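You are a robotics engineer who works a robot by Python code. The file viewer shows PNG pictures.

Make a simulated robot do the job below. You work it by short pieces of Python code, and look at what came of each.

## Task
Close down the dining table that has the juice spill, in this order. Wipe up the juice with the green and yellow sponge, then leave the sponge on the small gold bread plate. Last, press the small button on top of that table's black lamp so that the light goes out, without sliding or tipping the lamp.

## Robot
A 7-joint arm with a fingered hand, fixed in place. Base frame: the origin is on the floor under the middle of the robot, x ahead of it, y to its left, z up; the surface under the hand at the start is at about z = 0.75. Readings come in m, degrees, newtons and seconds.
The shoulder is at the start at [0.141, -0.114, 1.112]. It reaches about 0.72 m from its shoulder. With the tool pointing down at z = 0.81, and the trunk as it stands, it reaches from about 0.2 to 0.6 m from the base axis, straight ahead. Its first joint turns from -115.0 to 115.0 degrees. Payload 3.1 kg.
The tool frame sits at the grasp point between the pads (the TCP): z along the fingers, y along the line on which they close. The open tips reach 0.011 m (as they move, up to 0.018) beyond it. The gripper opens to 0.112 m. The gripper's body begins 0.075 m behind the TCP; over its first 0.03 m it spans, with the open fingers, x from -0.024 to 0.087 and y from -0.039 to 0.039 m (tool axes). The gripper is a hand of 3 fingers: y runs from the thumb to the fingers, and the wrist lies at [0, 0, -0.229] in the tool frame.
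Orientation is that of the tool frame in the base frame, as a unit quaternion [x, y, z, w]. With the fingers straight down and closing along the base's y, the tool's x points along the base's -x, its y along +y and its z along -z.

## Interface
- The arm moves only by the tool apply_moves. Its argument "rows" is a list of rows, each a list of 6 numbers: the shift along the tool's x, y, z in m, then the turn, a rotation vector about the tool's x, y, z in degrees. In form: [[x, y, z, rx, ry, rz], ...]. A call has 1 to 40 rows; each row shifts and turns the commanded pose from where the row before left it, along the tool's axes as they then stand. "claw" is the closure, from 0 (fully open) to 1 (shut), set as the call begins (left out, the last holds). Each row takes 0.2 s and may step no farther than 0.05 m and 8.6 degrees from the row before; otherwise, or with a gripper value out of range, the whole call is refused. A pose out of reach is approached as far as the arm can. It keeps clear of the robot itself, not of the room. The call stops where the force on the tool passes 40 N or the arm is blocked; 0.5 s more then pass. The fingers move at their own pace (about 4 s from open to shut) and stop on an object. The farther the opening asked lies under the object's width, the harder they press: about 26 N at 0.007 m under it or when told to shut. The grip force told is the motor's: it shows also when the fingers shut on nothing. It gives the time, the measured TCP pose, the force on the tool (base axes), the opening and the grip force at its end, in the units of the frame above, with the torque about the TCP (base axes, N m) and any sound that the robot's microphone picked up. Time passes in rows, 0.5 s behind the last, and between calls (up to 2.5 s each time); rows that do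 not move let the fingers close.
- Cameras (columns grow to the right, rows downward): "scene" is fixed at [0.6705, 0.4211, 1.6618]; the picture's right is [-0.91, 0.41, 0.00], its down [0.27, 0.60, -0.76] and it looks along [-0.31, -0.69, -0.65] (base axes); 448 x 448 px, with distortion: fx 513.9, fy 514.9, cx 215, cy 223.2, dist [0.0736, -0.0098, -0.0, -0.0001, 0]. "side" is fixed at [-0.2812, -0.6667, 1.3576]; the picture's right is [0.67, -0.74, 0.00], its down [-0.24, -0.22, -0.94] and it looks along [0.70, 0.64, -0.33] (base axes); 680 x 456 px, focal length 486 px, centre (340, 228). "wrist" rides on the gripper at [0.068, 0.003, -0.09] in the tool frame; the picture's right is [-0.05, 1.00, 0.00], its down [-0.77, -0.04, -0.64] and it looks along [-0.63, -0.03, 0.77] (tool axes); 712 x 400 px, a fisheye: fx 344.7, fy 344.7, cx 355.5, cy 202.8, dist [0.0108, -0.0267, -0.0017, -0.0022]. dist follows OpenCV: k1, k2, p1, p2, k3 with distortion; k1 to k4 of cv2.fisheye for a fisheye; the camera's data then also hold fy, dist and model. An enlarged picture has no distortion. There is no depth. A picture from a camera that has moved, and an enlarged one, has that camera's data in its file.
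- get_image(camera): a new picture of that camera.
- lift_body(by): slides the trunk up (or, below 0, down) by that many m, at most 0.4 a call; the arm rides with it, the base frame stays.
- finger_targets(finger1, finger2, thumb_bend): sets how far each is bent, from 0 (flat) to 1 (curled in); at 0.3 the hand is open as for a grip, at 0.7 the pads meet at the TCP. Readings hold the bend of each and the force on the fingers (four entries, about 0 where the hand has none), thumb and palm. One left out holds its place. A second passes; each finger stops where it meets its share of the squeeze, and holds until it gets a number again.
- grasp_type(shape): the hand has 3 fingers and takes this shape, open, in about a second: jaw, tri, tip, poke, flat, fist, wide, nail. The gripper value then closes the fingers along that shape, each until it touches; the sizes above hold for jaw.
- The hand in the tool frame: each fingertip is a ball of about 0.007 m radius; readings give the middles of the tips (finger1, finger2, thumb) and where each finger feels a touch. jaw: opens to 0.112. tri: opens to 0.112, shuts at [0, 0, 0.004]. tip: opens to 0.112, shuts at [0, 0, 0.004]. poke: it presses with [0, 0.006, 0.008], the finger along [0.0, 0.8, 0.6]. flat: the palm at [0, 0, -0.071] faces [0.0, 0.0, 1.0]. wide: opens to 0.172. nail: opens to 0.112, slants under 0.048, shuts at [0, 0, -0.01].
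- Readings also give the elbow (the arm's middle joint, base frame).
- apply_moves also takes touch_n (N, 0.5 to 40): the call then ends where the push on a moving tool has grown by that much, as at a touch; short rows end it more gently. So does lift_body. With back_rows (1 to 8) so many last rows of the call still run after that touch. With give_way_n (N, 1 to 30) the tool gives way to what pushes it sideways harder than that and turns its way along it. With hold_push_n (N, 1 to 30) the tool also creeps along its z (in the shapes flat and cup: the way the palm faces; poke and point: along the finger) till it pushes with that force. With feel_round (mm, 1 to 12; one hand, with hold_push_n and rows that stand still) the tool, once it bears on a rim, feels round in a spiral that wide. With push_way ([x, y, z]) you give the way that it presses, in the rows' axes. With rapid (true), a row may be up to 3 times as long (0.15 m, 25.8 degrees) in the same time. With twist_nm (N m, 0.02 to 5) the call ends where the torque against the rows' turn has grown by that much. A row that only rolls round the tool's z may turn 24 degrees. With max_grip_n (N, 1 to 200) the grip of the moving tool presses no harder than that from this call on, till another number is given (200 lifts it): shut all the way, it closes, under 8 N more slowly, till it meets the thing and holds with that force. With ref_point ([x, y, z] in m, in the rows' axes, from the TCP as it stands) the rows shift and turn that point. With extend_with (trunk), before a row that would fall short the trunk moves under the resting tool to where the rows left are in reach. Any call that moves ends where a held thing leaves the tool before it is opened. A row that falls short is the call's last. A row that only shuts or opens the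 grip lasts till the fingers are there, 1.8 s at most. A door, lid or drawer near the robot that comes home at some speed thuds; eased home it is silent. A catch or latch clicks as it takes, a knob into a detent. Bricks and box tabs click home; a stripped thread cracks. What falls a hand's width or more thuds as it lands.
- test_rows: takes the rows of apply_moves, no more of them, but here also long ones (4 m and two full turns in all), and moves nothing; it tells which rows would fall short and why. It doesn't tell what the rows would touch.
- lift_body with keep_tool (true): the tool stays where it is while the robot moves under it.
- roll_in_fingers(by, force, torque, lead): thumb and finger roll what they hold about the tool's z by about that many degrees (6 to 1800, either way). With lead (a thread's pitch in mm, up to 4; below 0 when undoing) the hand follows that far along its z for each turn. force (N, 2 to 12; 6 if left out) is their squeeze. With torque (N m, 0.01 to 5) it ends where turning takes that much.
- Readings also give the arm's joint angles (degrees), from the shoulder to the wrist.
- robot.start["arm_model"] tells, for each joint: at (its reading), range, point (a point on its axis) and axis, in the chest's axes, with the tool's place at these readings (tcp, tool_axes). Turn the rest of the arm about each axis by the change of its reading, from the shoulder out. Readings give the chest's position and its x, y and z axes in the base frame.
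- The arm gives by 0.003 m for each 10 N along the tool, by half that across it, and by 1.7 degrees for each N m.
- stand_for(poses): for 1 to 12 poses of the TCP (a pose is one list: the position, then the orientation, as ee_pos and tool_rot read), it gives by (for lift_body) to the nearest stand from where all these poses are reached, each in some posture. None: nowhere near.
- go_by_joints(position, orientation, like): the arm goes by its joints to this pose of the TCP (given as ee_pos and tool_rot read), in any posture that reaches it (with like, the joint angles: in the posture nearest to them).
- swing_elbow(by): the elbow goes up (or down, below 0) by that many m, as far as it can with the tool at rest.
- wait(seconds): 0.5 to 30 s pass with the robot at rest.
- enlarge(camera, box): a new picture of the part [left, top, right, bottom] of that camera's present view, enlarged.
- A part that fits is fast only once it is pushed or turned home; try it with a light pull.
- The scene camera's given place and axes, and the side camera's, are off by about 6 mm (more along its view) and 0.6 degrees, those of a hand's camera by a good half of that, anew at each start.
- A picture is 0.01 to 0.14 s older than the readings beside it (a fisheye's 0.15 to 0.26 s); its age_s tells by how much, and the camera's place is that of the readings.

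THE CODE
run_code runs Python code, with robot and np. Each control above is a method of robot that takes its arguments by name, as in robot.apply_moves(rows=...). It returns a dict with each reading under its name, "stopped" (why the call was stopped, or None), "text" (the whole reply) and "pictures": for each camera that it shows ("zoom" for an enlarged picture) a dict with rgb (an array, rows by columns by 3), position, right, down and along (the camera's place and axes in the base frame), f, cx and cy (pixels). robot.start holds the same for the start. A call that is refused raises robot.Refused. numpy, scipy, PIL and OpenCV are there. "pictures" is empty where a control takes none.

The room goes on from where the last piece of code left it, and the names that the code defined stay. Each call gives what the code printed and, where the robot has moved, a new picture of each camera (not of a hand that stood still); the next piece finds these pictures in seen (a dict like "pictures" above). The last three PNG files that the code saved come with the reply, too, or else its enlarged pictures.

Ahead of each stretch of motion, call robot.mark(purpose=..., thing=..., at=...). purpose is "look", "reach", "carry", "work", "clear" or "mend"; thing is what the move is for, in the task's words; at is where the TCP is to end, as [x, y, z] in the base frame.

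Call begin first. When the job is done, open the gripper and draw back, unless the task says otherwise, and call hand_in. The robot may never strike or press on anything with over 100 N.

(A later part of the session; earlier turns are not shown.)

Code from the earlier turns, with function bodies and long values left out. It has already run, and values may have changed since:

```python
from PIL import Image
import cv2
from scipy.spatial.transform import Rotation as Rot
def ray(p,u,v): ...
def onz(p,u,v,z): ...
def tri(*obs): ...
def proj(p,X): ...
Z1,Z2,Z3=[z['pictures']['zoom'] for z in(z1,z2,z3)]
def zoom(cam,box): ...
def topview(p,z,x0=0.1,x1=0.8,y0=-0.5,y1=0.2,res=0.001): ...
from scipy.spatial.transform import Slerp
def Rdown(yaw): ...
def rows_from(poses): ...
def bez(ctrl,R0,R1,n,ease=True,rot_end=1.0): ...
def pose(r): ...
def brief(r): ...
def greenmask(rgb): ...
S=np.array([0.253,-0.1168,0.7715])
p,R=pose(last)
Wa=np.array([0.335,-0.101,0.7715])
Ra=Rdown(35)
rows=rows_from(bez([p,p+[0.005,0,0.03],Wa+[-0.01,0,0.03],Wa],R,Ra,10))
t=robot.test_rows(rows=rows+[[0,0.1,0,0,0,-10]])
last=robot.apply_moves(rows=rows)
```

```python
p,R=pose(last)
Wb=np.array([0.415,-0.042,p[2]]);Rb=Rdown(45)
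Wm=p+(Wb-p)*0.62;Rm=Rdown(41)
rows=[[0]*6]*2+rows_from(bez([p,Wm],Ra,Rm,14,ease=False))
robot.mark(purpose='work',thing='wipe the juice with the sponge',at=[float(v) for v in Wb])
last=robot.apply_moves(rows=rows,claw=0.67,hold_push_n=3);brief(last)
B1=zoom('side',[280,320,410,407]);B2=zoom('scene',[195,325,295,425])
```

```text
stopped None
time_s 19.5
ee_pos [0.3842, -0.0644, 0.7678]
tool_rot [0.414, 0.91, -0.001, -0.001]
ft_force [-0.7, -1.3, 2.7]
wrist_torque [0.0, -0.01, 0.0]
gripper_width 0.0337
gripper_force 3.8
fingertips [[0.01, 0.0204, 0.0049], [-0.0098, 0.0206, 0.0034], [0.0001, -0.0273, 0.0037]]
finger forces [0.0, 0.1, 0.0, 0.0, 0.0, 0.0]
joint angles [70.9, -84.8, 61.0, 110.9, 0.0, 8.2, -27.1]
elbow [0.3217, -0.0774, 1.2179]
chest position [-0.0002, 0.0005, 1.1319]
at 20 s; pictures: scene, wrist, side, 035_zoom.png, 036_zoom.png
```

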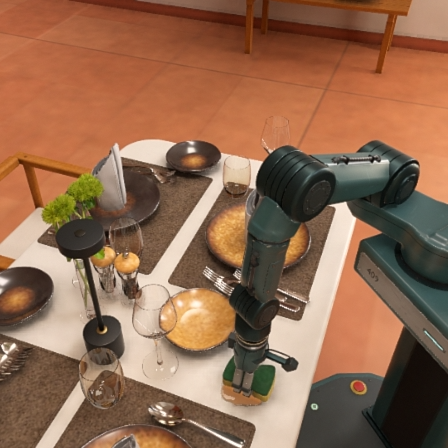

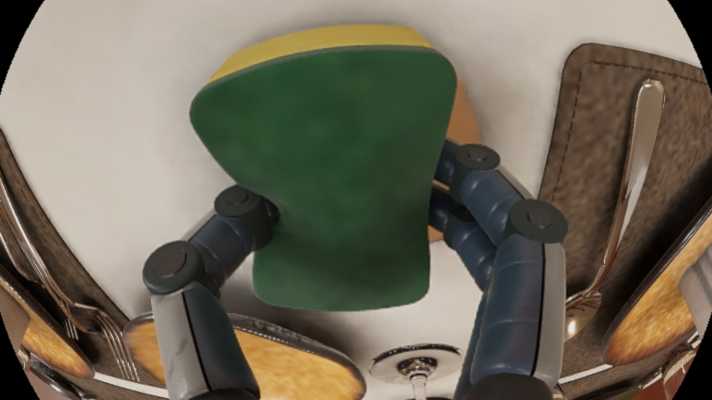

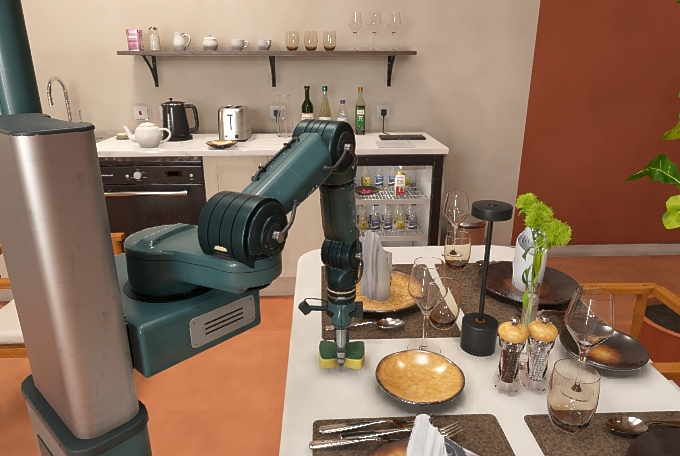

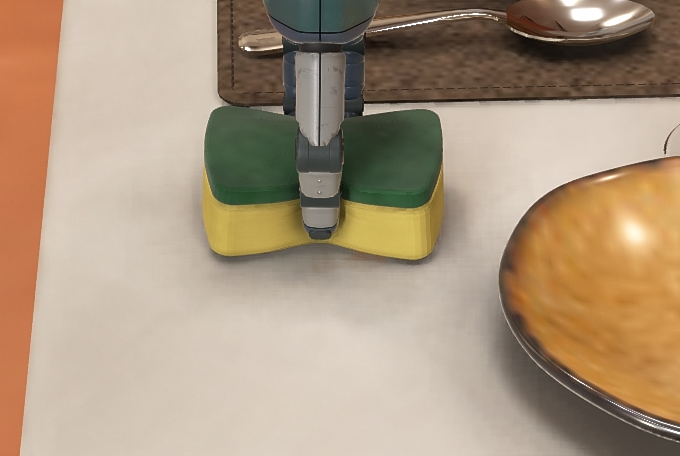

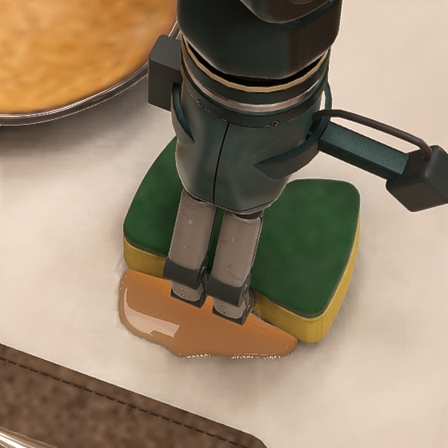

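```python
n_=np.array([.7071,.7071,0]);t_=np.array([.7071,-.7071,0])
off=np.array([0.003,0.007,0])
def nt(p,u,v,z=0.751,o=off):
    X=onz(p,u,v,z)+o;return round(float(X@n_),4),round(float(X@t_),4)
print('now',[nt(B2,*uv) for uv in[(122,273),(119,312),(137,337),(185,357),(235,358),(282,358),(297,345)]])
print('mat',[nt(B2,*uv) for uv in[(5,344),(130,389),(255,436)]])
print('orig',[nt(Z1,*uv) for uv in[(192,257),(172,290),(170,320),(200,341),(240,342),(253,337)]])
print('sponge bottom',[nt(B2,*uv) for uv in[(126,265),(165,282),(255,318),(320,343)]])
p,R=pose(last);print(p@n_,p@t_)
a=topview(Z1,0.751,0.3,0.52,-0.18,0.04,0.0005);b=topview(B2,0.751,0.3,0.52,-0.18,0.04,0.0005)
Image.fromarray(np.hstack([a,b])).save('cmp.png')
```

```text
now [(0.2486, 0.3619), (0.2669, 0.3565), (0.2753, 0.345), (0.2768, 0.3226), (0.2695, 0.3024), (0.2623, 0.2836), (0.2541, 0.2794)]
mat [(0.2988, 0.397), (0.2991, 0.3395), (0.3002, 0.2835)]
orig [(0.2053, 0.3581), (0.2416, 0.3631), (0.2685, 0.3549), (0.2774, 0.3255), (0.2666, 0.2948), (0.2585, 0.2862)]
sponge bottom [(0.2442, 0.3616), (0.2459, 0.3426), (0.2484, 0.3002), (0.2497, 0.2704)]
0.22613057999999994 0.3172050599999999
at 20 s; pictures: cmp.png
```

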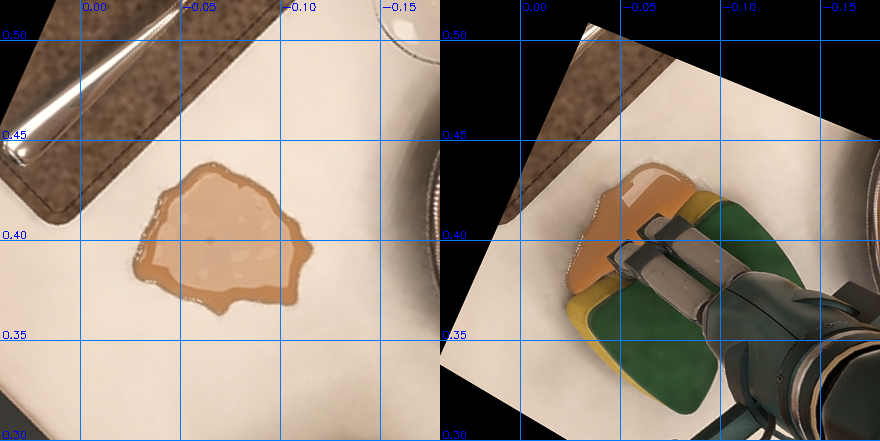

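```python
p,R=pose(last)
Wb=0.270*n_+0.3215*t_+[0,0,p[2]]
rows=rows_from(bez([p,Wb],Rm,Rb,14,ease=False))
robot.mark(purpose='work',thing='wipe the juice with the sponge',at=[float(v) for v in Wb])
last=robot.apply_moves(rows=rows,hold_push_n=3);brief(last)
B1=zoom('side',[290,325,403,401]);B2=zoom('scene',[190,335,285,430])
```

```text
stopped None
time_s 22.9
ee_pos [0.418, -0.0362, 0.767]
tool_rot [0.383, 0.924, 0.001, 0.001]
ft_force [-1.7, -0.5, 3.3]
wrist_torque [-0.04, 0.01, 0.03]
gripper_width 0.0384
gripper_force 6.6
fingertips [[0.0099, 0.023, 0.0054], [-0.0095, 0.0241, 0.0054], [0.0002, -0.0306, 0.004]]
finger forces [0.1, 0.0, 0.1, 0.0, 0.0, 0.1]
joint angles [64.4, -81.2, 62.9, 103.6, 0.2, 13.4, -28.3]
elbow [0.3356, -0.0581, 1.2098]
chest position [-0.0002, 0.0005, 1.132]
at 23 s; pictures: scene, wrist, side, 039_zoom.png, 040_zoom.png
```

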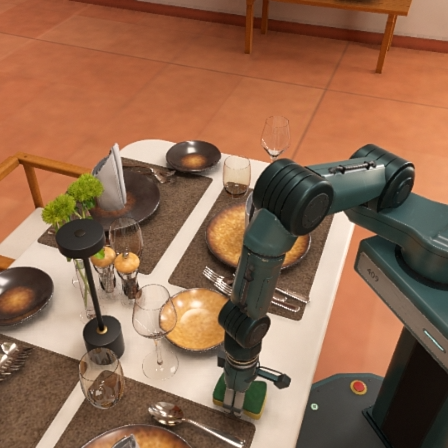

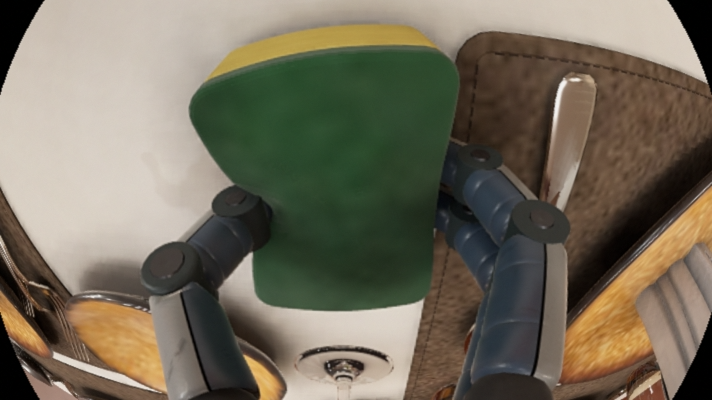

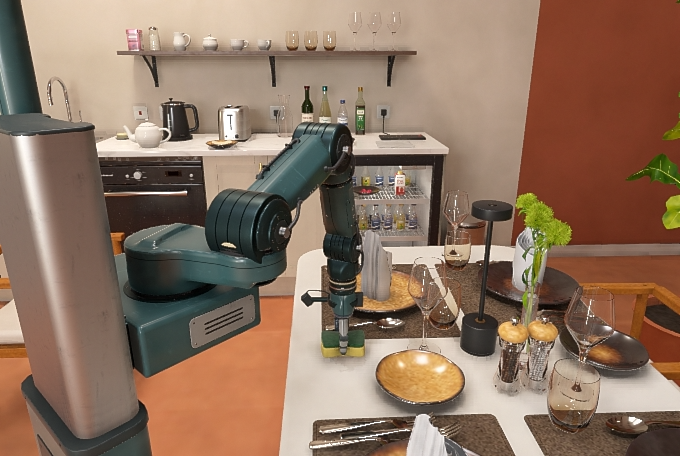

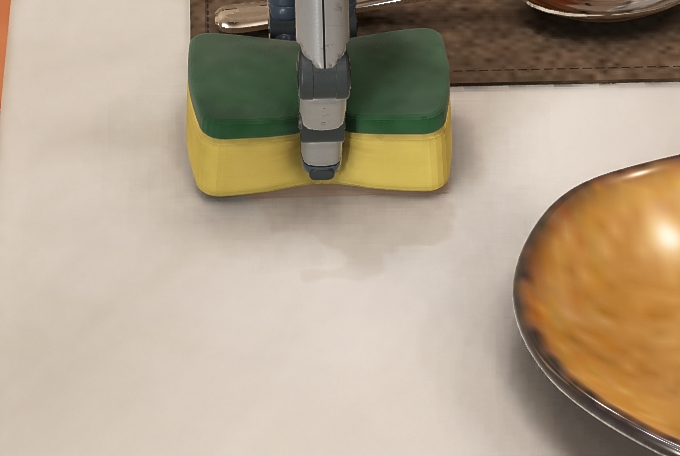

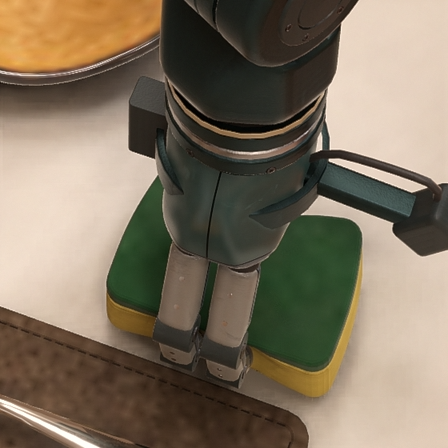

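```python
offs=np.array([0.004,0.006,0])
print('film',[nt(B1,*uv,o=offs) for uv in[(300,278),(380,275),(455,235),(455,205),(270,215)]])
print('plate rim',[nt(B1,*uv,z=0.775,o=offs) for uv in[(514,290),(525,245),(560,200),(525,340)]])
print('sponge rear',[nt(B1,*uv,o=offs) for uv in[(200,194),(320,186),(448,190)]])
p,R=pose(last)
Z=np.array([0,0,p[2]])
Wc=0.160*n_+0.309*t_+Z;Rc=Rdown(36)
rows=rows_from(bez([p,0.22*n_+0.325*t_+Z,0.19*n_+0.321*t_+Z,Wc],Rb,Rc,30,ease=False))
robot.mark(purpose='work',thing='wipe the juice with the sponge',at=[float(v) for v in Wc])
last=robot.apply_moves(rows=rows,hold_push_n=3.5);brief(last)
B1=zoom('side',[290,325,403,401]);B2=zoom('scene',[195,340,280,425]);B3=zoom('wrist',[430,20,690,280])
```

```text
film [(0.1832, 0.3087), (0.1837, 0.3363), (0.2056, 0.3642), (0.2236, 0.3659), (0.2205, 0.2997)]
plate rim [(0.1401, 0.377), (0.1645, 0.3835), (0.1898, 0.3985), (0.1139, 0.3775)]
sponge rear [(0.2345, 0.2751), (0.2375, 0.3184), (0.2329, 0.3643)]
stopped None
time_s 29.4
ee_pos [0.3349, -0.1053, 0.768]
tool_rot [0.453, 0.891, 0.001, 0.002]
ft_force [2.3, 0.8, 2.4]
wrist_torque [-0.01, -0.06, 0.02]
gripper_width 0.0369
gripper_force 1.0
fingertips [[0.0106, 0.025, 0.0052], [-0.0099, 0.0249, 0.0053], [-0.0008, -0.0272, 0.0044]]
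finger forces [0.0, 0.0, 0.1, 0.1, 0.0, 0.0]
joint angles [80.7, -88.3, 59.3, 121.1, 2.4, -0.7, -30.9]
elbow [0.2998, -0.11, 1.2252]
chest position [-0.0002, 0.0005, 1.132]
at 29 s; pictures: scene, wrist, side, 043_zoom.png, 044_zoom.png, 045_zoom.png
```

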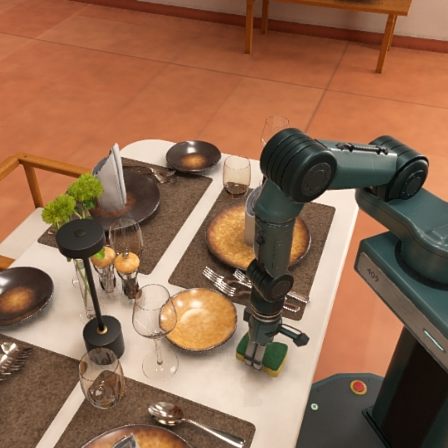

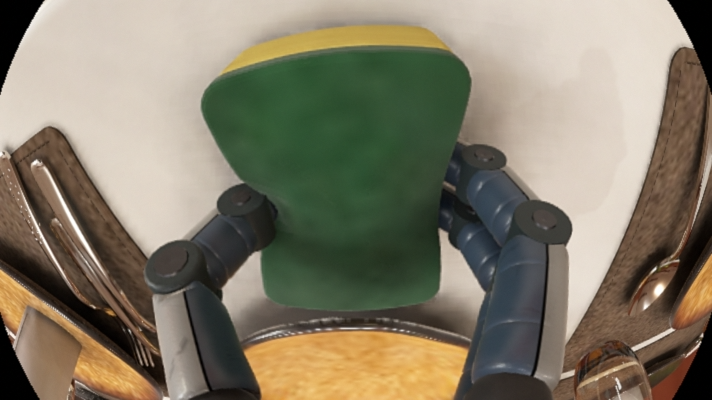

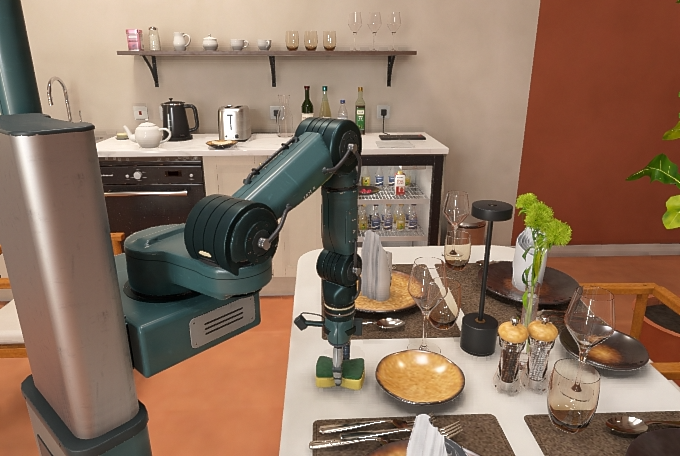

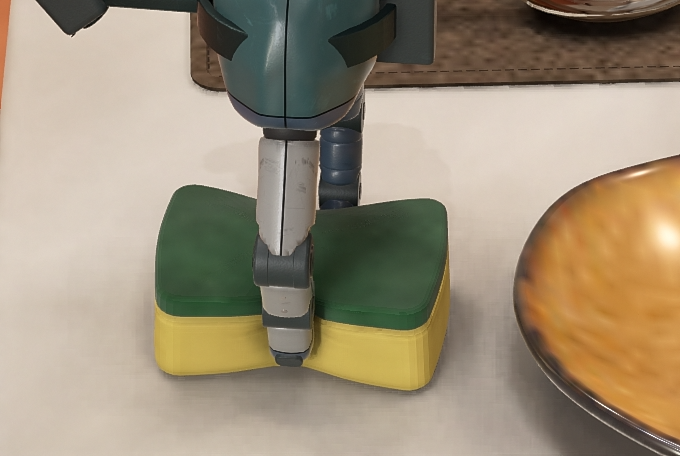

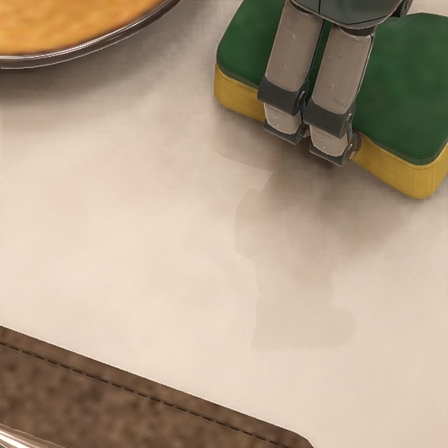

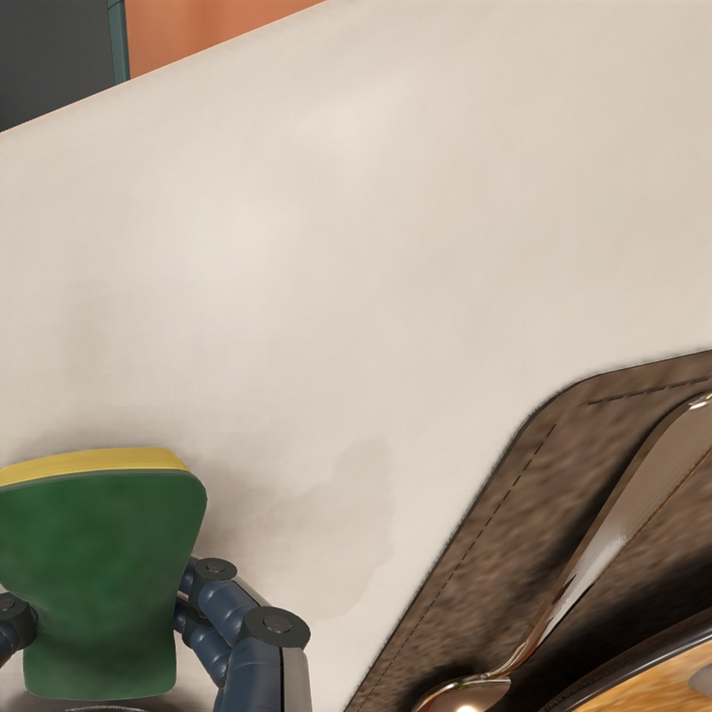

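```python
def ntview(p,o,z=0.751,n0=0.12,n1=0.32,t0=0.22,t1=0.42,res=0.0004,enh=True):
    ns=np.arange(n1,n0,-res);ts=np.arange(t0,t1,res)
    N,T=np.meshgrid(ns,ts,indexing='ij')
    X=N.reshape(-1,1)*n_+T.reshape(-1,1)*t_+[0,0,z]-o
    uv=proj(p,X).reshape(*N.shape,2).astype(np.float32)
    im=cv2.remap(np.ascontiguousarray(p['rgb']),uv[...,0],uv[...,1],cv2.INTER_CUBIC)
    if enh:
        g=im[...,2].astype(np.float32);g=cv2.GaussianBlur(g,(0,0),1.2);bg=cv2.medianBlur(im[...,2].copy(),121).astype(np.float32)
        im=np.repeat(np.clip(150+(g-bg)*9,0,255).astype(np.uint8)[...,None],3,2)
    for x in np.arange(n0,n1,0.02):
        r=int(round((n1-x)/res));cv2.line(im,(0,r),(12,r),(255,0,0),1);cv2.putText(im,'%.2f'%x,(14,r+4),0,0.35,(255,0,0))
    for y in np.arange(t0,t1,0.02):
        c=int(round((y-t0)/res));cv2.line(im,(c,0),(c,12),(255,0,0),1);cv2.putText(im,'%.2f'%y,(c-12,24),0,0.35,(255,0,0))
    return im
Image.fromarray(np.hstack([ntview(B2,off),ntview(B3,np.zeros(3))])).save('film.png')
print(B2['rgb'][320:330,270:290].mean((0,1)),B2['rgb'][320:330,225:245].mean((0,1)))
```

```text
[221.05  200.455 181.795] [234.005 214.45  196.275]
at 29 s; pictures: film.png
```

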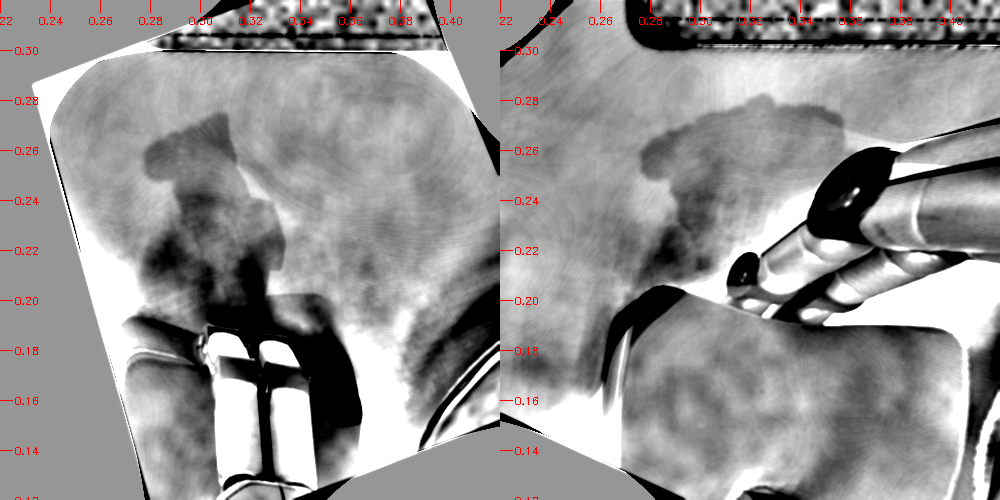

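```python
def samp(p,o,n,t,r=0.002):
    X=np.array([(n+a)*n_+(t+b)*t_+[0,0,.751]-o for a in np.linspace(-r,r,7) for b in np.linspace(-r,r,7)])
    uv=proj(p,X).round().astype(int);return p['rgb'][uv[:,1],uv[:,0]].mean(0)
def contrast(p,o=np.zeros(3)):
    return [(samp(p,o,*a)/samp(p,o,*b)).round(3) for a,b in[((.270,.315),(.281,.314)),((.272,.34),(.283,.34)),((.256,.282),(.256,.271)),((.264,.297),(.275,.295))]]
print('before',contrast(B3));F0=B3
p,R=pose(last);Z=np.array([0,0,p[2]])
Wb=0.270*n_+0.319*t_+Z
rows=rows_from(bez([p,0.19*n_+0.321*t_+Z,0.22*n_+0.324*t_+Z,Wb],Rc,Rb,20))
rows+=rows_from(bez([Wb,0.22*n_+0.314*t_+Z,0.150*n_+0.303*t_+Z],Rb,Rc,20))
robot.mark(purpose='work',thing='wipe the last film of juice with the sponge',at=[float(v) for v in 0.150*n_+0.303*t_+Z])
last=robot.apply_moves(rows=rows,hold_push_n=4);brief(last)
B1=zoom('side',[290,325,403,401]);B2=zoom('scene',[195,340,280,425]);B3=zoom('wrist',[430,20,690,280])
print('after',contrast(B3))
```

```text
before [array([0.963, 0.956, 0.948]), array([0.967, 0.958, 0.949]), array([0.969, 0.963, 0.956]), array([0.962, 0.955, 0.941])]
stopped None
time_s 37.9
ee_pos [0.3199, -0.1078, 0.7659]
tool_rot [0.453, 0.892, 0.001, 0.003]
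ft_force [2.0, 1.0, 3.4]
wrist_torque [0.03, -0.01, 0.04]
gripper_width 0.038
gripper_force 3.3
fingertips [[0.0106, 0.025, 0.0052], [-0.0099, 0.0249, 0.0053], [-0.0001, -0.0289, 0.0037]]
finger forces [0.1, 0.0, 0.0, 0.0, 0.0, 0.1]
joint angles [78.5, -85.8, 59.0, 126.1, 0.4, -5.5, -29.3]
elbow [0.3051, -0.11, 1.2262]
chest position [-0.0002, 0.0007, 1.132]
after [array([0.988, 0.982, 0.981]), array([0.982, 0.98 , 0.976]), array([0.993, 0.99 , 0.992]), array([0.977, 0.975, 0.965])]
at 38 s; pictures: scene, wrist, side, 048_zoom.png, 049_zoom.png, 050_zoom.png
```

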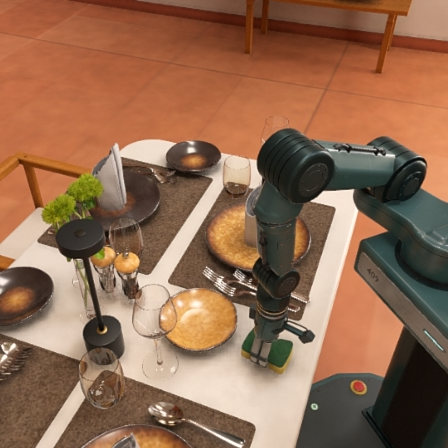

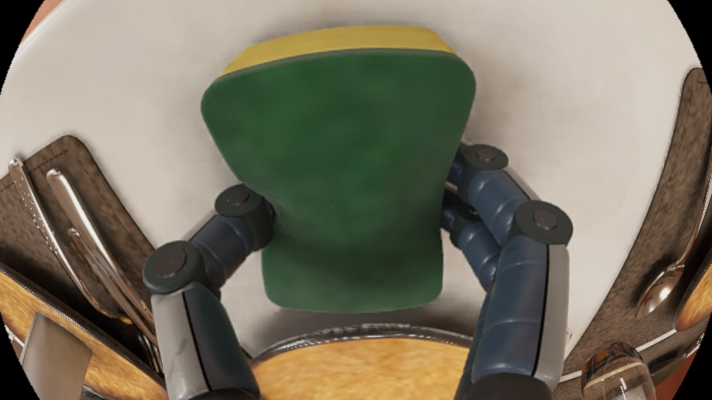

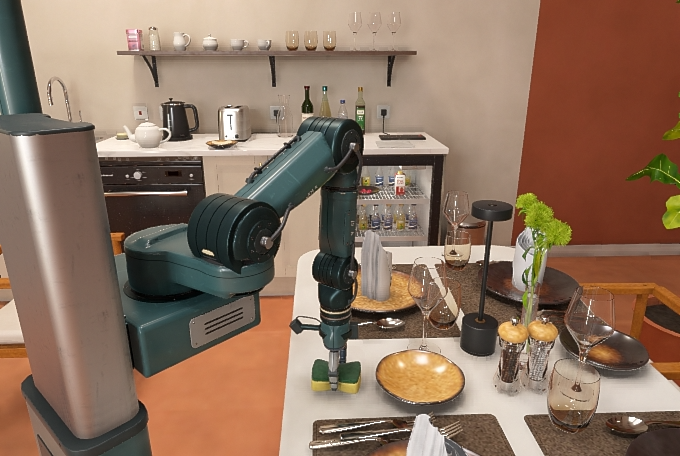

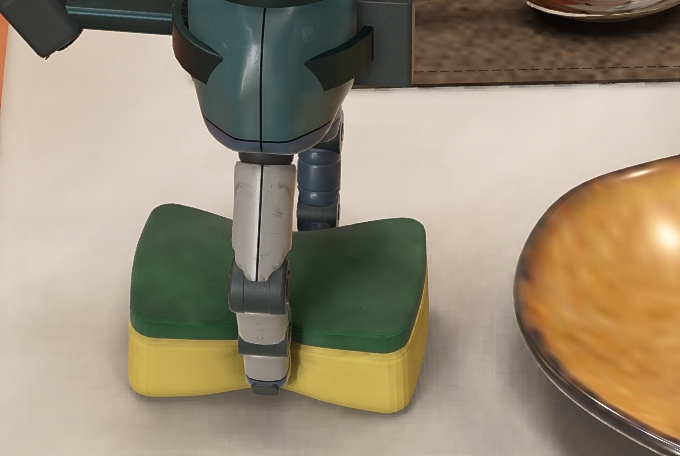

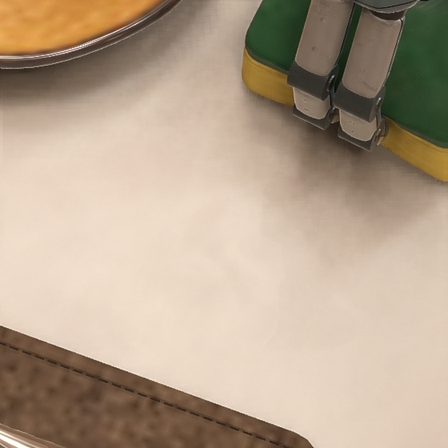

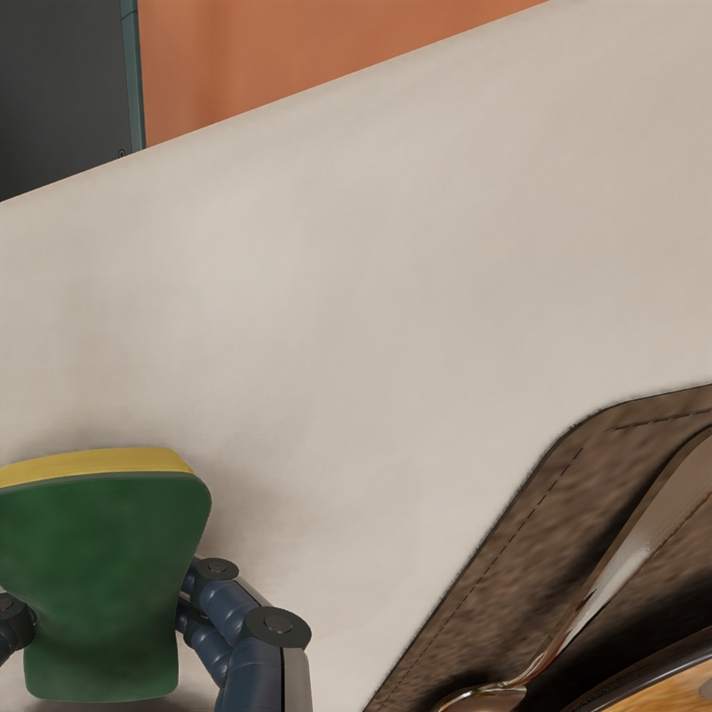

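```python
Image.fromarray(np.hstack([ntview(B2,off),ntview(B3,np.zeros(3)),ntview(B1,offs)])).save('film.png')
C1=zoom('scene',[150,275,245,370]);C2=zoom('side',[362,338,478,416])
Image.fromarray(C1['rgb']).save('c1.png');Image.fromarray(C2['rgb']).save('c2.png')
```

```text
at 38 s; pictures: film.png, c1.png, c2.png
```

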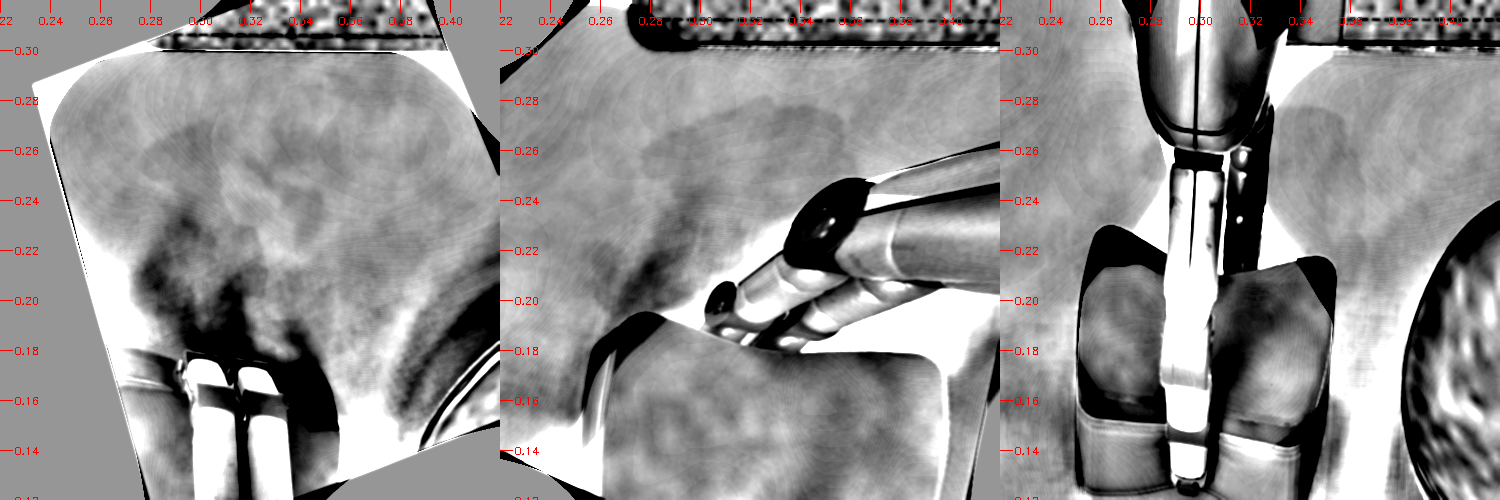

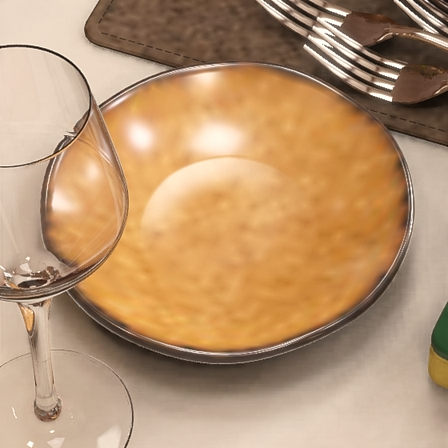

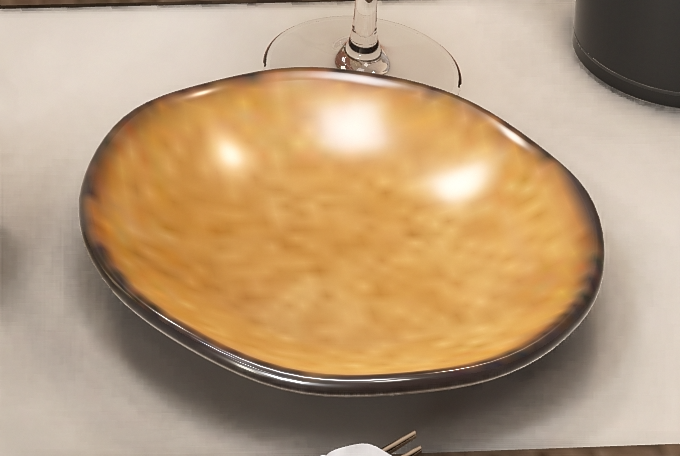

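```python
p,R=pose(last)
Pp=np.array([0.414,-0.2365,0.795]);Rp=Rdown(70)
path=bez([p,p+[-0.006,0.008,0.095],Pp+[-0.012,0.012,0.07],Pp],R,Rp,14)
print(np.array([x for x,_ in path]).round(3))
rows=rows_from(path)
t=robot.test_rows(rows=rows);print(t['text'])
if 'every row' in t['text']:
    robot.mark(purpose='carry',thing='sponge to the small gold bread plate',at=[0.414,-0.2365,0.782])
    last=robot.apply_moves(rows=rows);brief(last)
    C1=zoom('scene',[150,275,245,370]);C2=zoom('side',[362,338,478,416]);B2=zoom('scene',[195,325,300,430])
```

```text
[[ 0.32  -0.108  0.766]
 [ 0.32  -0.107  0.772]
 [ 0.32  -0.108  0.782]
 [ 0.322 -0.11   0.796]
 [ 0.326 -0.117  0.812]
 [ 0.334 -0.128  0.826]
 [ 0.345 -0.144  0.836]
 [ 0.358 -0.162  0.842]
 [ 0.372 -0.181  0.843]
 [ 0.385 -0.198  0.839]
 [ 0.396 -0.213  0.831]
 [ 0.404 -0.225  0.821]
 [ 0.41  -0.232  0.81 ]
 [ 0.413 -0.235  0.801]
 [ 0.414 -0.236  0.795]]
every row is in reach
fingertips at the last pose, as now bent (base frame): [[0.411, -0.21, 0.789], [0.43, -0.217, 0.788], [0.402, -0.264, 0.79]]
stopped None
time_s 42.0
ee_pos [0.411, -0.2372, 0.7938]
tool_rot [0.178, 0.984, 0.003, -0.006]
ft_force [-0.2, -1.3, -0.3]
wrist_torque [0.01, 0.04, -0.03]
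gripper_width 0.0379
gripper_force 3.6
fingertips [[0.0101, 0.024, 0.0052], [-0.0101, 0.0241, 0.0051], [-0.0003, -0.0299, 0.0044]]
finger forces [0.0, 0.1, 0.0, 0.0, 0.1, 0.0]
joint angles [72.8, -54.4, 59.0, 100.9, 0.5, 20.7, -88.5]
elbow [0.31, -0.2008, 1.2264]
chest position [0.0009, -0.0009, 1.1317]
at 42 s; pictures: scene, wrist, side, 056_zoom.png, 057_zoom.png, 058_zoom.png
```

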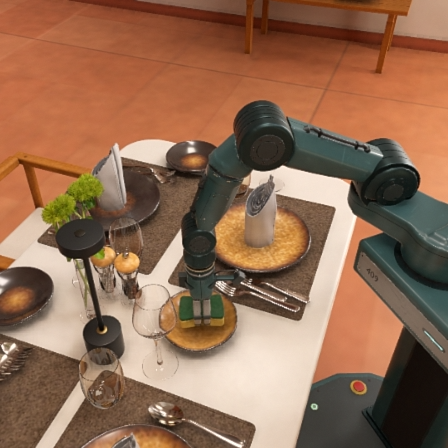

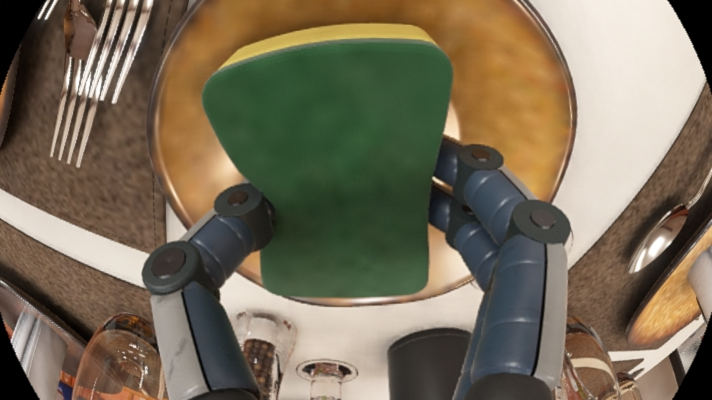

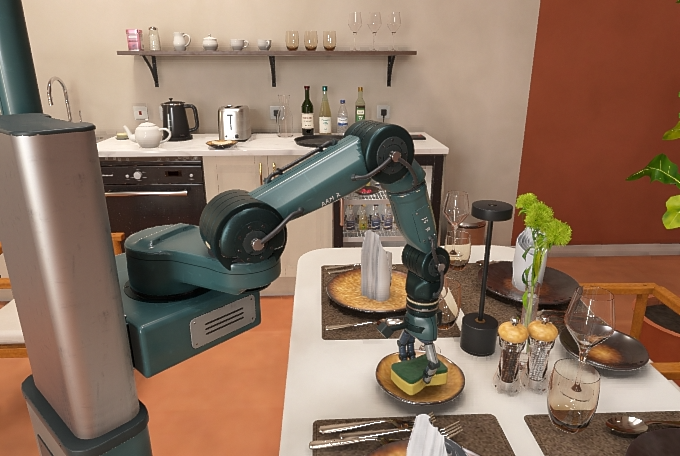

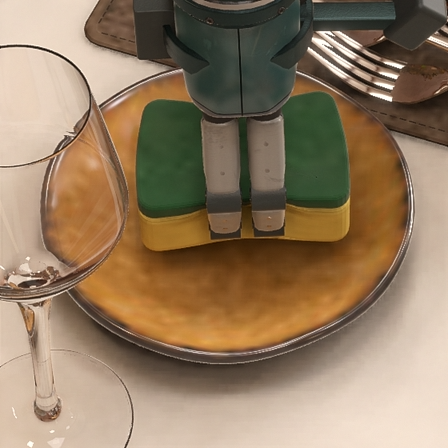

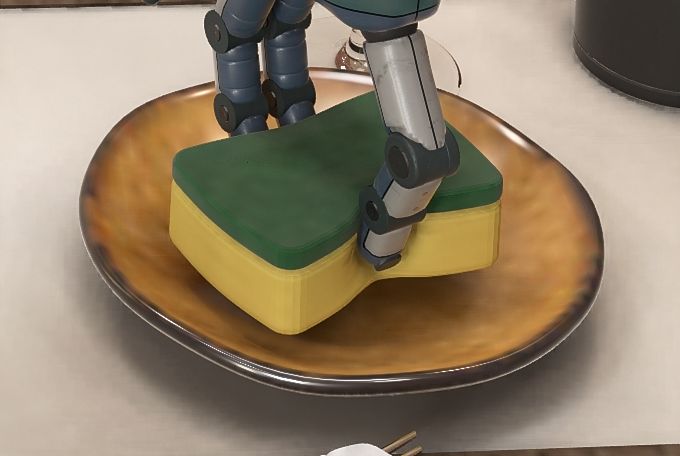

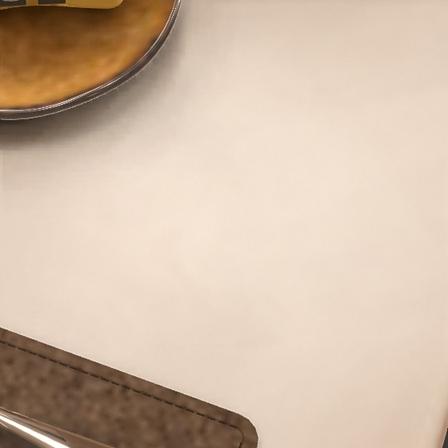

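```python
B1=zoom('side',[285,325,405,405])
Image.fromarray(np.hstack([ntview(B2,off),ntview(B1,offs)])).save('film.png')
Image.fromarray(B1['rgb']).save('b1.png')
print(pose(last)[1].as_matrix().round(3))
```

```text
[[-0.937  0.35  -0.011]
 [ 0.35   0.937  0.008]
 [ 0.013  0.004 -1.   ]]
at 42 s; pictures: film.png, b1.png
```

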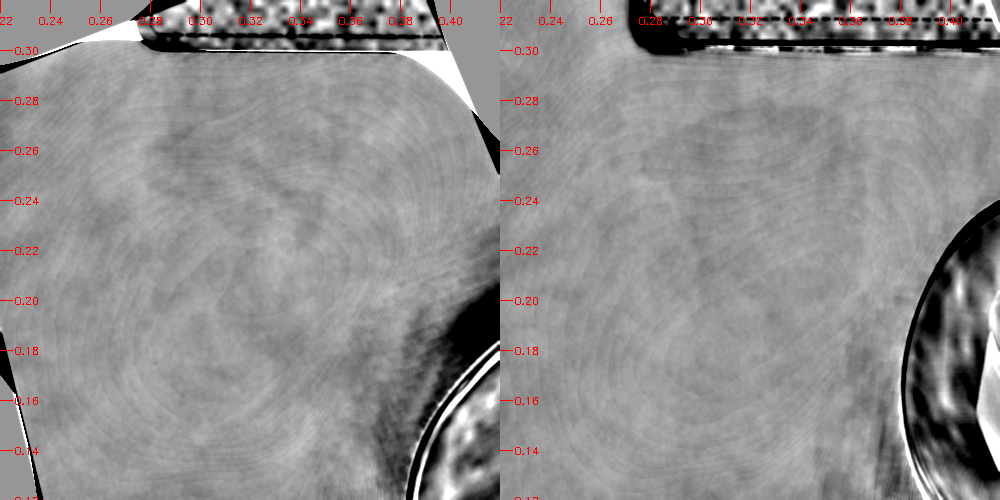

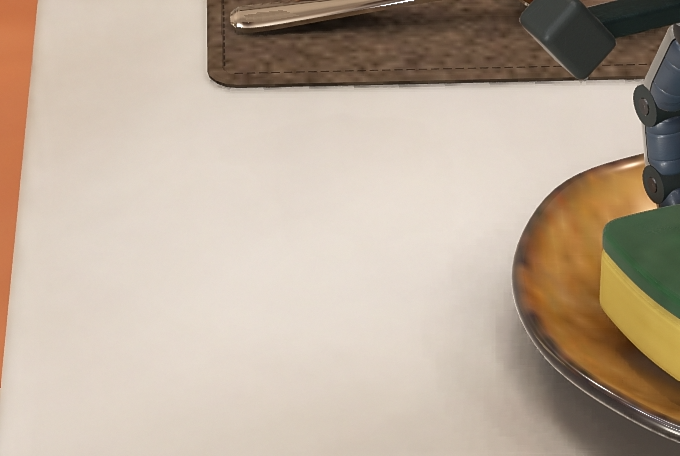

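```python
p,R=pose(last)
rows=rows_from(bez([p,[0.415,-0.2345,0.777]],R,R,6,ease=False))
robot.mark(purpose='carry',thing='sponge onto the small gold bread plate',at=[0.415,-0.235,0.78])
last=robot.apply_moves(rows=rows,touch_n=1.5);brief(last)
C1=zoom('scene',[150,275,245,370]);C2=zoom('side',[362,338,478,416])
```

```text
stopped stopped in row 6: the force on the tool changed by as much as was asked; the commanded pose now lies on the row's line, as far along as the tool got
time_s 44.0
ee_pos [0.4159, -0.2353, 0.7777]
tool_rot [0.178, 0.984, 0.003, -0.006]
ft_force [0.1, 1.4, 1.1]
wrist_torque [0.02, -0.02, -0.01]
gripper_width 0.0346
gripper_force 3.2
fingertips [[0.0101, 0.0231, 0.0054], [-0.0105, 0.0228, 0.0053], [-0.0003, -0.0281, 0.004]]
finger forces [0.0, 0.0, 0.0, 0.1, 0.0, 0.0]
joint angles [71.6, -53.5, 62.4, 98.7, 0.6, 19.4, -88.3]
elbow [0.3174, -0.2032, 1.2117]
chest position [0.0009, -0.0009, 1.1317]
at 44 s; pictures: scene, wrist, side, 062_zoom.png, 063_zoom.png
```

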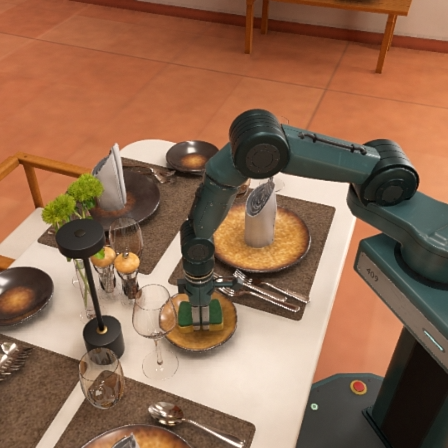

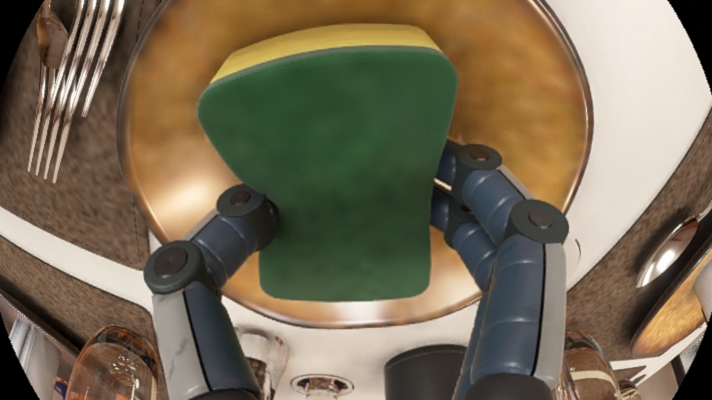

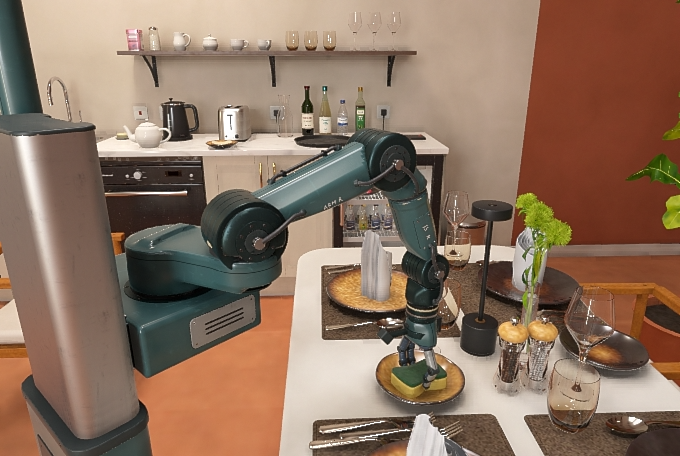

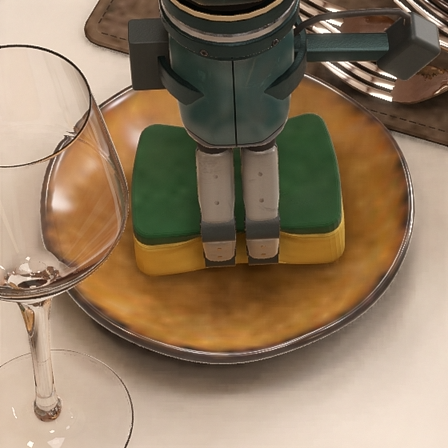

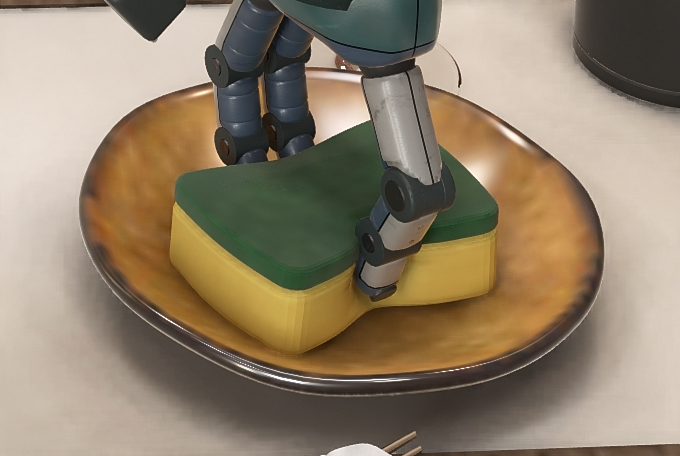

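```python
robot.mark(purpose='clear',thing='sponge on the bread plate',at=[float(v) for v in last['ee_pos']])
last=robot.apply_moves(rows=[[0]*6],claw=0.28);brief(last)
C2=zoom('side',[362,338,478,416])
BT=np.array([0.619,-0.255,1.084])
def Rtilt(yaw,tilt,az):
    a=np.radians(az);axis=np.array([np.sin(a),-np.cos(a),0])
    return Rot.from_rotvec(axis*np.radians(tilt))*Rdown(yaw)
p,R=pose(last)
for yaw,tilt,az in[(70,25,-20),(110,30,-35),(130,30,-35),(130,40,-35),(150,35,-25),(155,50,-25)]:
    Rt=Rtilt(yaw,tilt,az)
    rows=rows_from([(p,R),(np.array([0.41,-0.24,1.05]),R),(BT+[-0.03,0.01,0.08],Rt),(BT+[0,0,0.04],Rt),(BT,Rt)])
    print(yaw,tilt,az,Rt.apply([0,0,1]).round(2),Rt.apply([0,.8,.6]).round(2),robot.test_rows(rows=rows)['text'])
```

```text
stopped None
time_s 45.2
ee_pos [0.4159, -0.2354, 0.7774]
tool_rot [0.178, 0.984, 0.003, -0.006]
ft_force [-0.3, 0.4, 0.2]
wrist_torque [0.02, -0.02, -0.01]
gripper_width 0.0811
gripper_force 0.1
fingertips [[0.0099, 0.0474, 0.0045], [-0.0107, 0.0462, 0.0046], [-0.0003, -0.0483, 0.0029]]
finger forces [0.1, 0.1, 0.0, 0.0, 0.0, 0.1]
joint angles [71.6, -53.5, 62.4, 98.7, 0.6, 19.4, -88.3]
elbow [0.3174, -0.2032, 1.2117]
chest position [0.001, -0.0009, 1.1317]
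70 25 -20 [ 0.4  -0.14 -0.91] [ 0.51  0.67 -0.54] every row is in reach
fingertips at the last pose, as now bent (base frame): [[0.627, -0.204, 1.077], [0.644, -0.21, 1.085], [0.603, -0.297, 1.083]]
110 30 -35 [ 0.41 -0.29 -0.87] [ 0.04  0.53 -0.85] every row is in reach
fingertips at the last pose, as now bent (base frame): [[0.599, -0.215, 1.059], [0.617, -0.207, 1.064], [0.631, -0.294, 1.103]]
130 30 -35 [ 0.41 -0.29 -0.87] [-0.18  0.38 -0.91] every row is in reach
fingertips at the last pose, as now bent (base frame): [[0.587, -0.227, 1.058], [0.602, -0.214, 1.059], [0.645, -0.285, 1.106]]
130 40 -35 [ 0.53 -0.37 -0.77] [-0.05  0.29 -0.96] every row is in reach
fingertips at the last pose, as now bent (base frame): [[0.591, -0.23, 1.051], [0.606, -0.216, 1.054], [0.642, -0.282, 1.113]]
150 35 -25 [ 0.52 -0.24 -0.82] [-0.25  0.19 -0.95] every row is in reach
fingertips at the last pose, as now bent (base frame): [[0.582, -0.241, 1.054], [0.592, -0.224, 1.055], [0.653, -0.272, 1.111]]
155 50 -25 [ 0.69 -0.32 -0.64] [-0.05  0.02 -1.  ] every row is in reach
fingertips at the last pose, as now bent (base frame): [[0.589, -0.249, 1.047], [0.598, -0.231, 1.046], [0.648, -0.265, 1.12]]
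at 45 s; pictures: scene, wrist, side, 066_zoom.png
```

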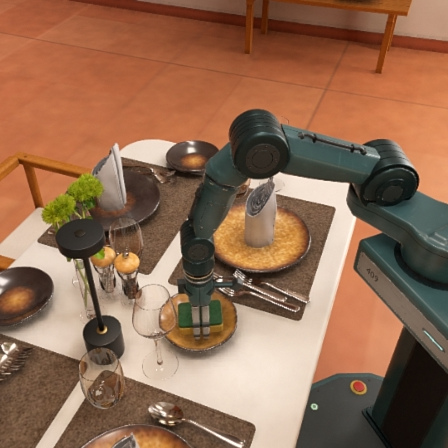

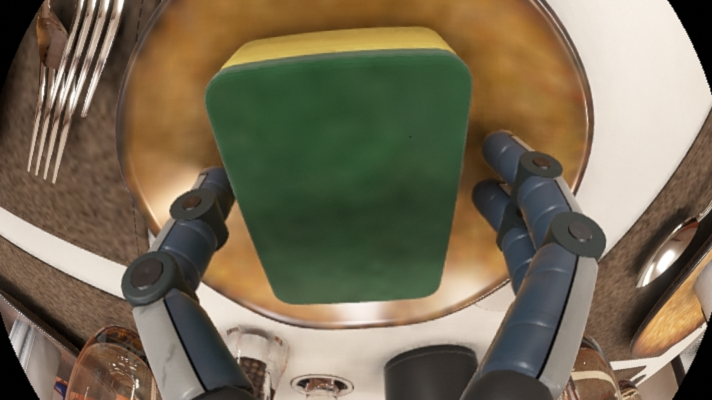

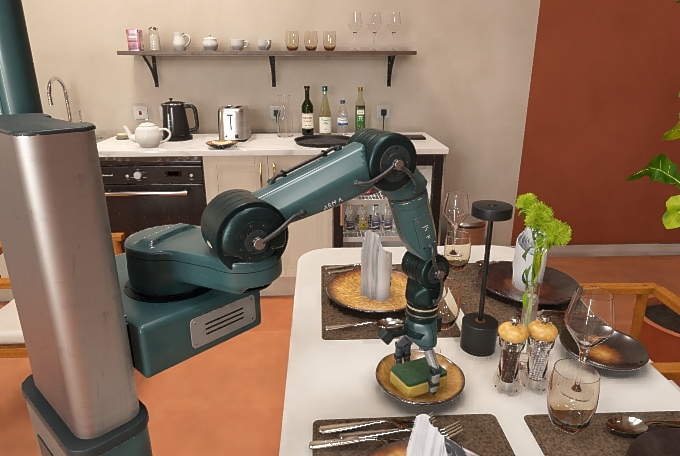

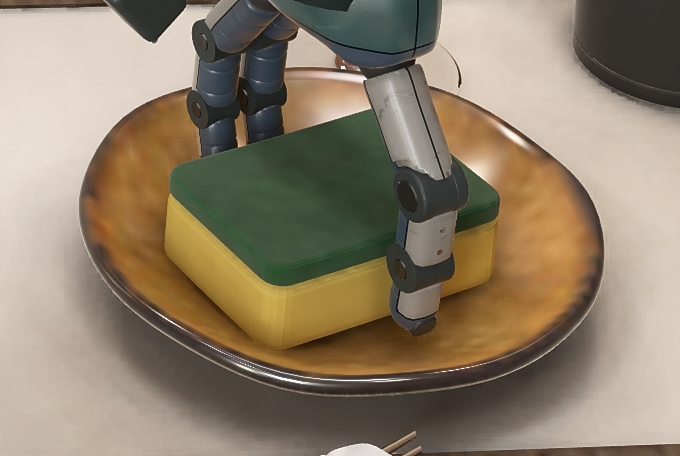

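```python
p,R=pose(last)
Rl=Rtilt(108,28,-30)
Hov=BT+[-0.012,0.004,0.07]
pts=[x for x,_ in bez([p,[0.412,-0.238,0.98],[0.39,-0.235,1.22],Hov],R,R,20)]
sl=Slerp([0,1],Rot.concatenate([R,Rl]))
path=[]
for i,x in enumerate(pts):
    u=np.clip((i-5)/15,0,1);path.append((x,sl(u*u*(3-2*u))))
print(np.array(pts).round(3))
rows=rows_from(path);print(np.abs(rows).max(0))
t=robot.test_rows(rows=rows);print(t['text'])
pre={c:robot.get_image(camera=c)['pictures'][c] for c in('scene','side')}
if 'every row' in t['text']:
    robot.mark(purpose='reach',thing="button on top of the black lamp",at=[float(v) for v in Hov])
    last=robot.apply_moves(rows=rows);brief(last)
    if last['stopped'] is None:
        last=robot.grasp_type(shape='poke');print(last['text'])
    D1=zoom('scene',[20,150,140,270]);D2=zoom('side',[410,130,560,231]);D3=zoom('wrist',[230,10,490,270])
```

```text
[[ 0.416 -0.235  0.777]
 [ 0.416 -0.236  0.786]
 [ 0.415 -0.236  0.8  ]
 [ 0.415 -0.236  0.818]
 [ 0.414 -0.236  0.841]
 [ 0.414 -0.236  0.867]
 [ 0.413 -0.236  0.897]
 [ 0.414 -0.237  0.93 ]
 [ 0.415 -0.237  0.964]
 [ 0.417 -0.237  1.001]
 [ 0.422 -0.238  1.037]
 [ 0.431 -0.238  1.073]
 [ 0.444 -0.239  1.107]
 [ 0.464 -0.241  1.135]
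 [ 0.49  -0.243  1.154]
 [ 0.519 -0.245  1.163]
 [ 0.545 -0.246  1.165]
 [ 0.567 -0.248  1.163]
 [ 0.585 -0.249  1.16 ]
 [ 0.598 -0.25   1.156]
 [ 0.607 -0.251  1.154]]
[0.02947345 0.00511571 0.03633557 1.41517238 2.56097367 3.76492737]
every row is in reach
fingertips at the last pose, as now bent (base frame): [[0.587, -0.209, 1.132], [0.605, -0.202, 1.137], [0.618, -0.291, 1.17]]
stopped None
time_s 49.7
ee_pos [0.6064, -0.2476, 1.1556]
tool_rot [-0.154, 0.957, -0.157, 0.189]
ft_force [-0.2, 0.6, 0.0]
wrist_torque [-0.02, 0.0, -0.01]
gripper_width 0.0812
gripper_force 0.0
fingertips [[0.0099, 0.0474, 0.0045], [-0.0107, 0.0462, 0.0046], [-0.0003, -0.0483, 0.0029]]
finger forces [0.0, 0.0, 0.1, 0.0, 0.1, 0.0]
joint angles [53.9, -42.0, 30.9, 57.2, -9.6, 64.8, -118.2]
elbow [0.2874, -0.1435, 1.318]
chest position [0.0014, -0.0005, 1.1321]
time_s: 51.3
ee_pos: [0.6063, -0.2476, 1.1555]
tool_rot: [-0.154, 0.957, -0.157, 0.189]
ft_force: [0.2, -0.3, -1.3]
wrist_torque: [0.02, 0.0, -0.03]
gripper_width: 0.0002
gripper_force: 0.1
shape: poke
bend: [0.74, 0.73, 1.0]
finger forces: [0.0, 0.1, 0.1, 0.0, 0.0, 0.1]
fingertips: [[0.0104, 0.0108, -0.0166], [-0.0096, 0.0119, -0.0148], [0.0004, 0.023, -0.0094]]
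joint angles: [53.9, -42.0, 30.9, 57.3, -9.6, 64.8, -118.2]
elbow: [0.2874, -0.1435, 1.318]
trunk travel left (down, up): [-0.709, 0.281]
chest position: [0.0013, -0.0005, 1.1321]
chest axes: [[1.0, 0.0, -0.0014], [0.0, 1.0, 0.0005], [0.0014, -0.0005, 1.0]]
at 51 s; pictures: scene, wrist, side, 079_zoom.png, 080_zoom.png, 081_zoom.png
```

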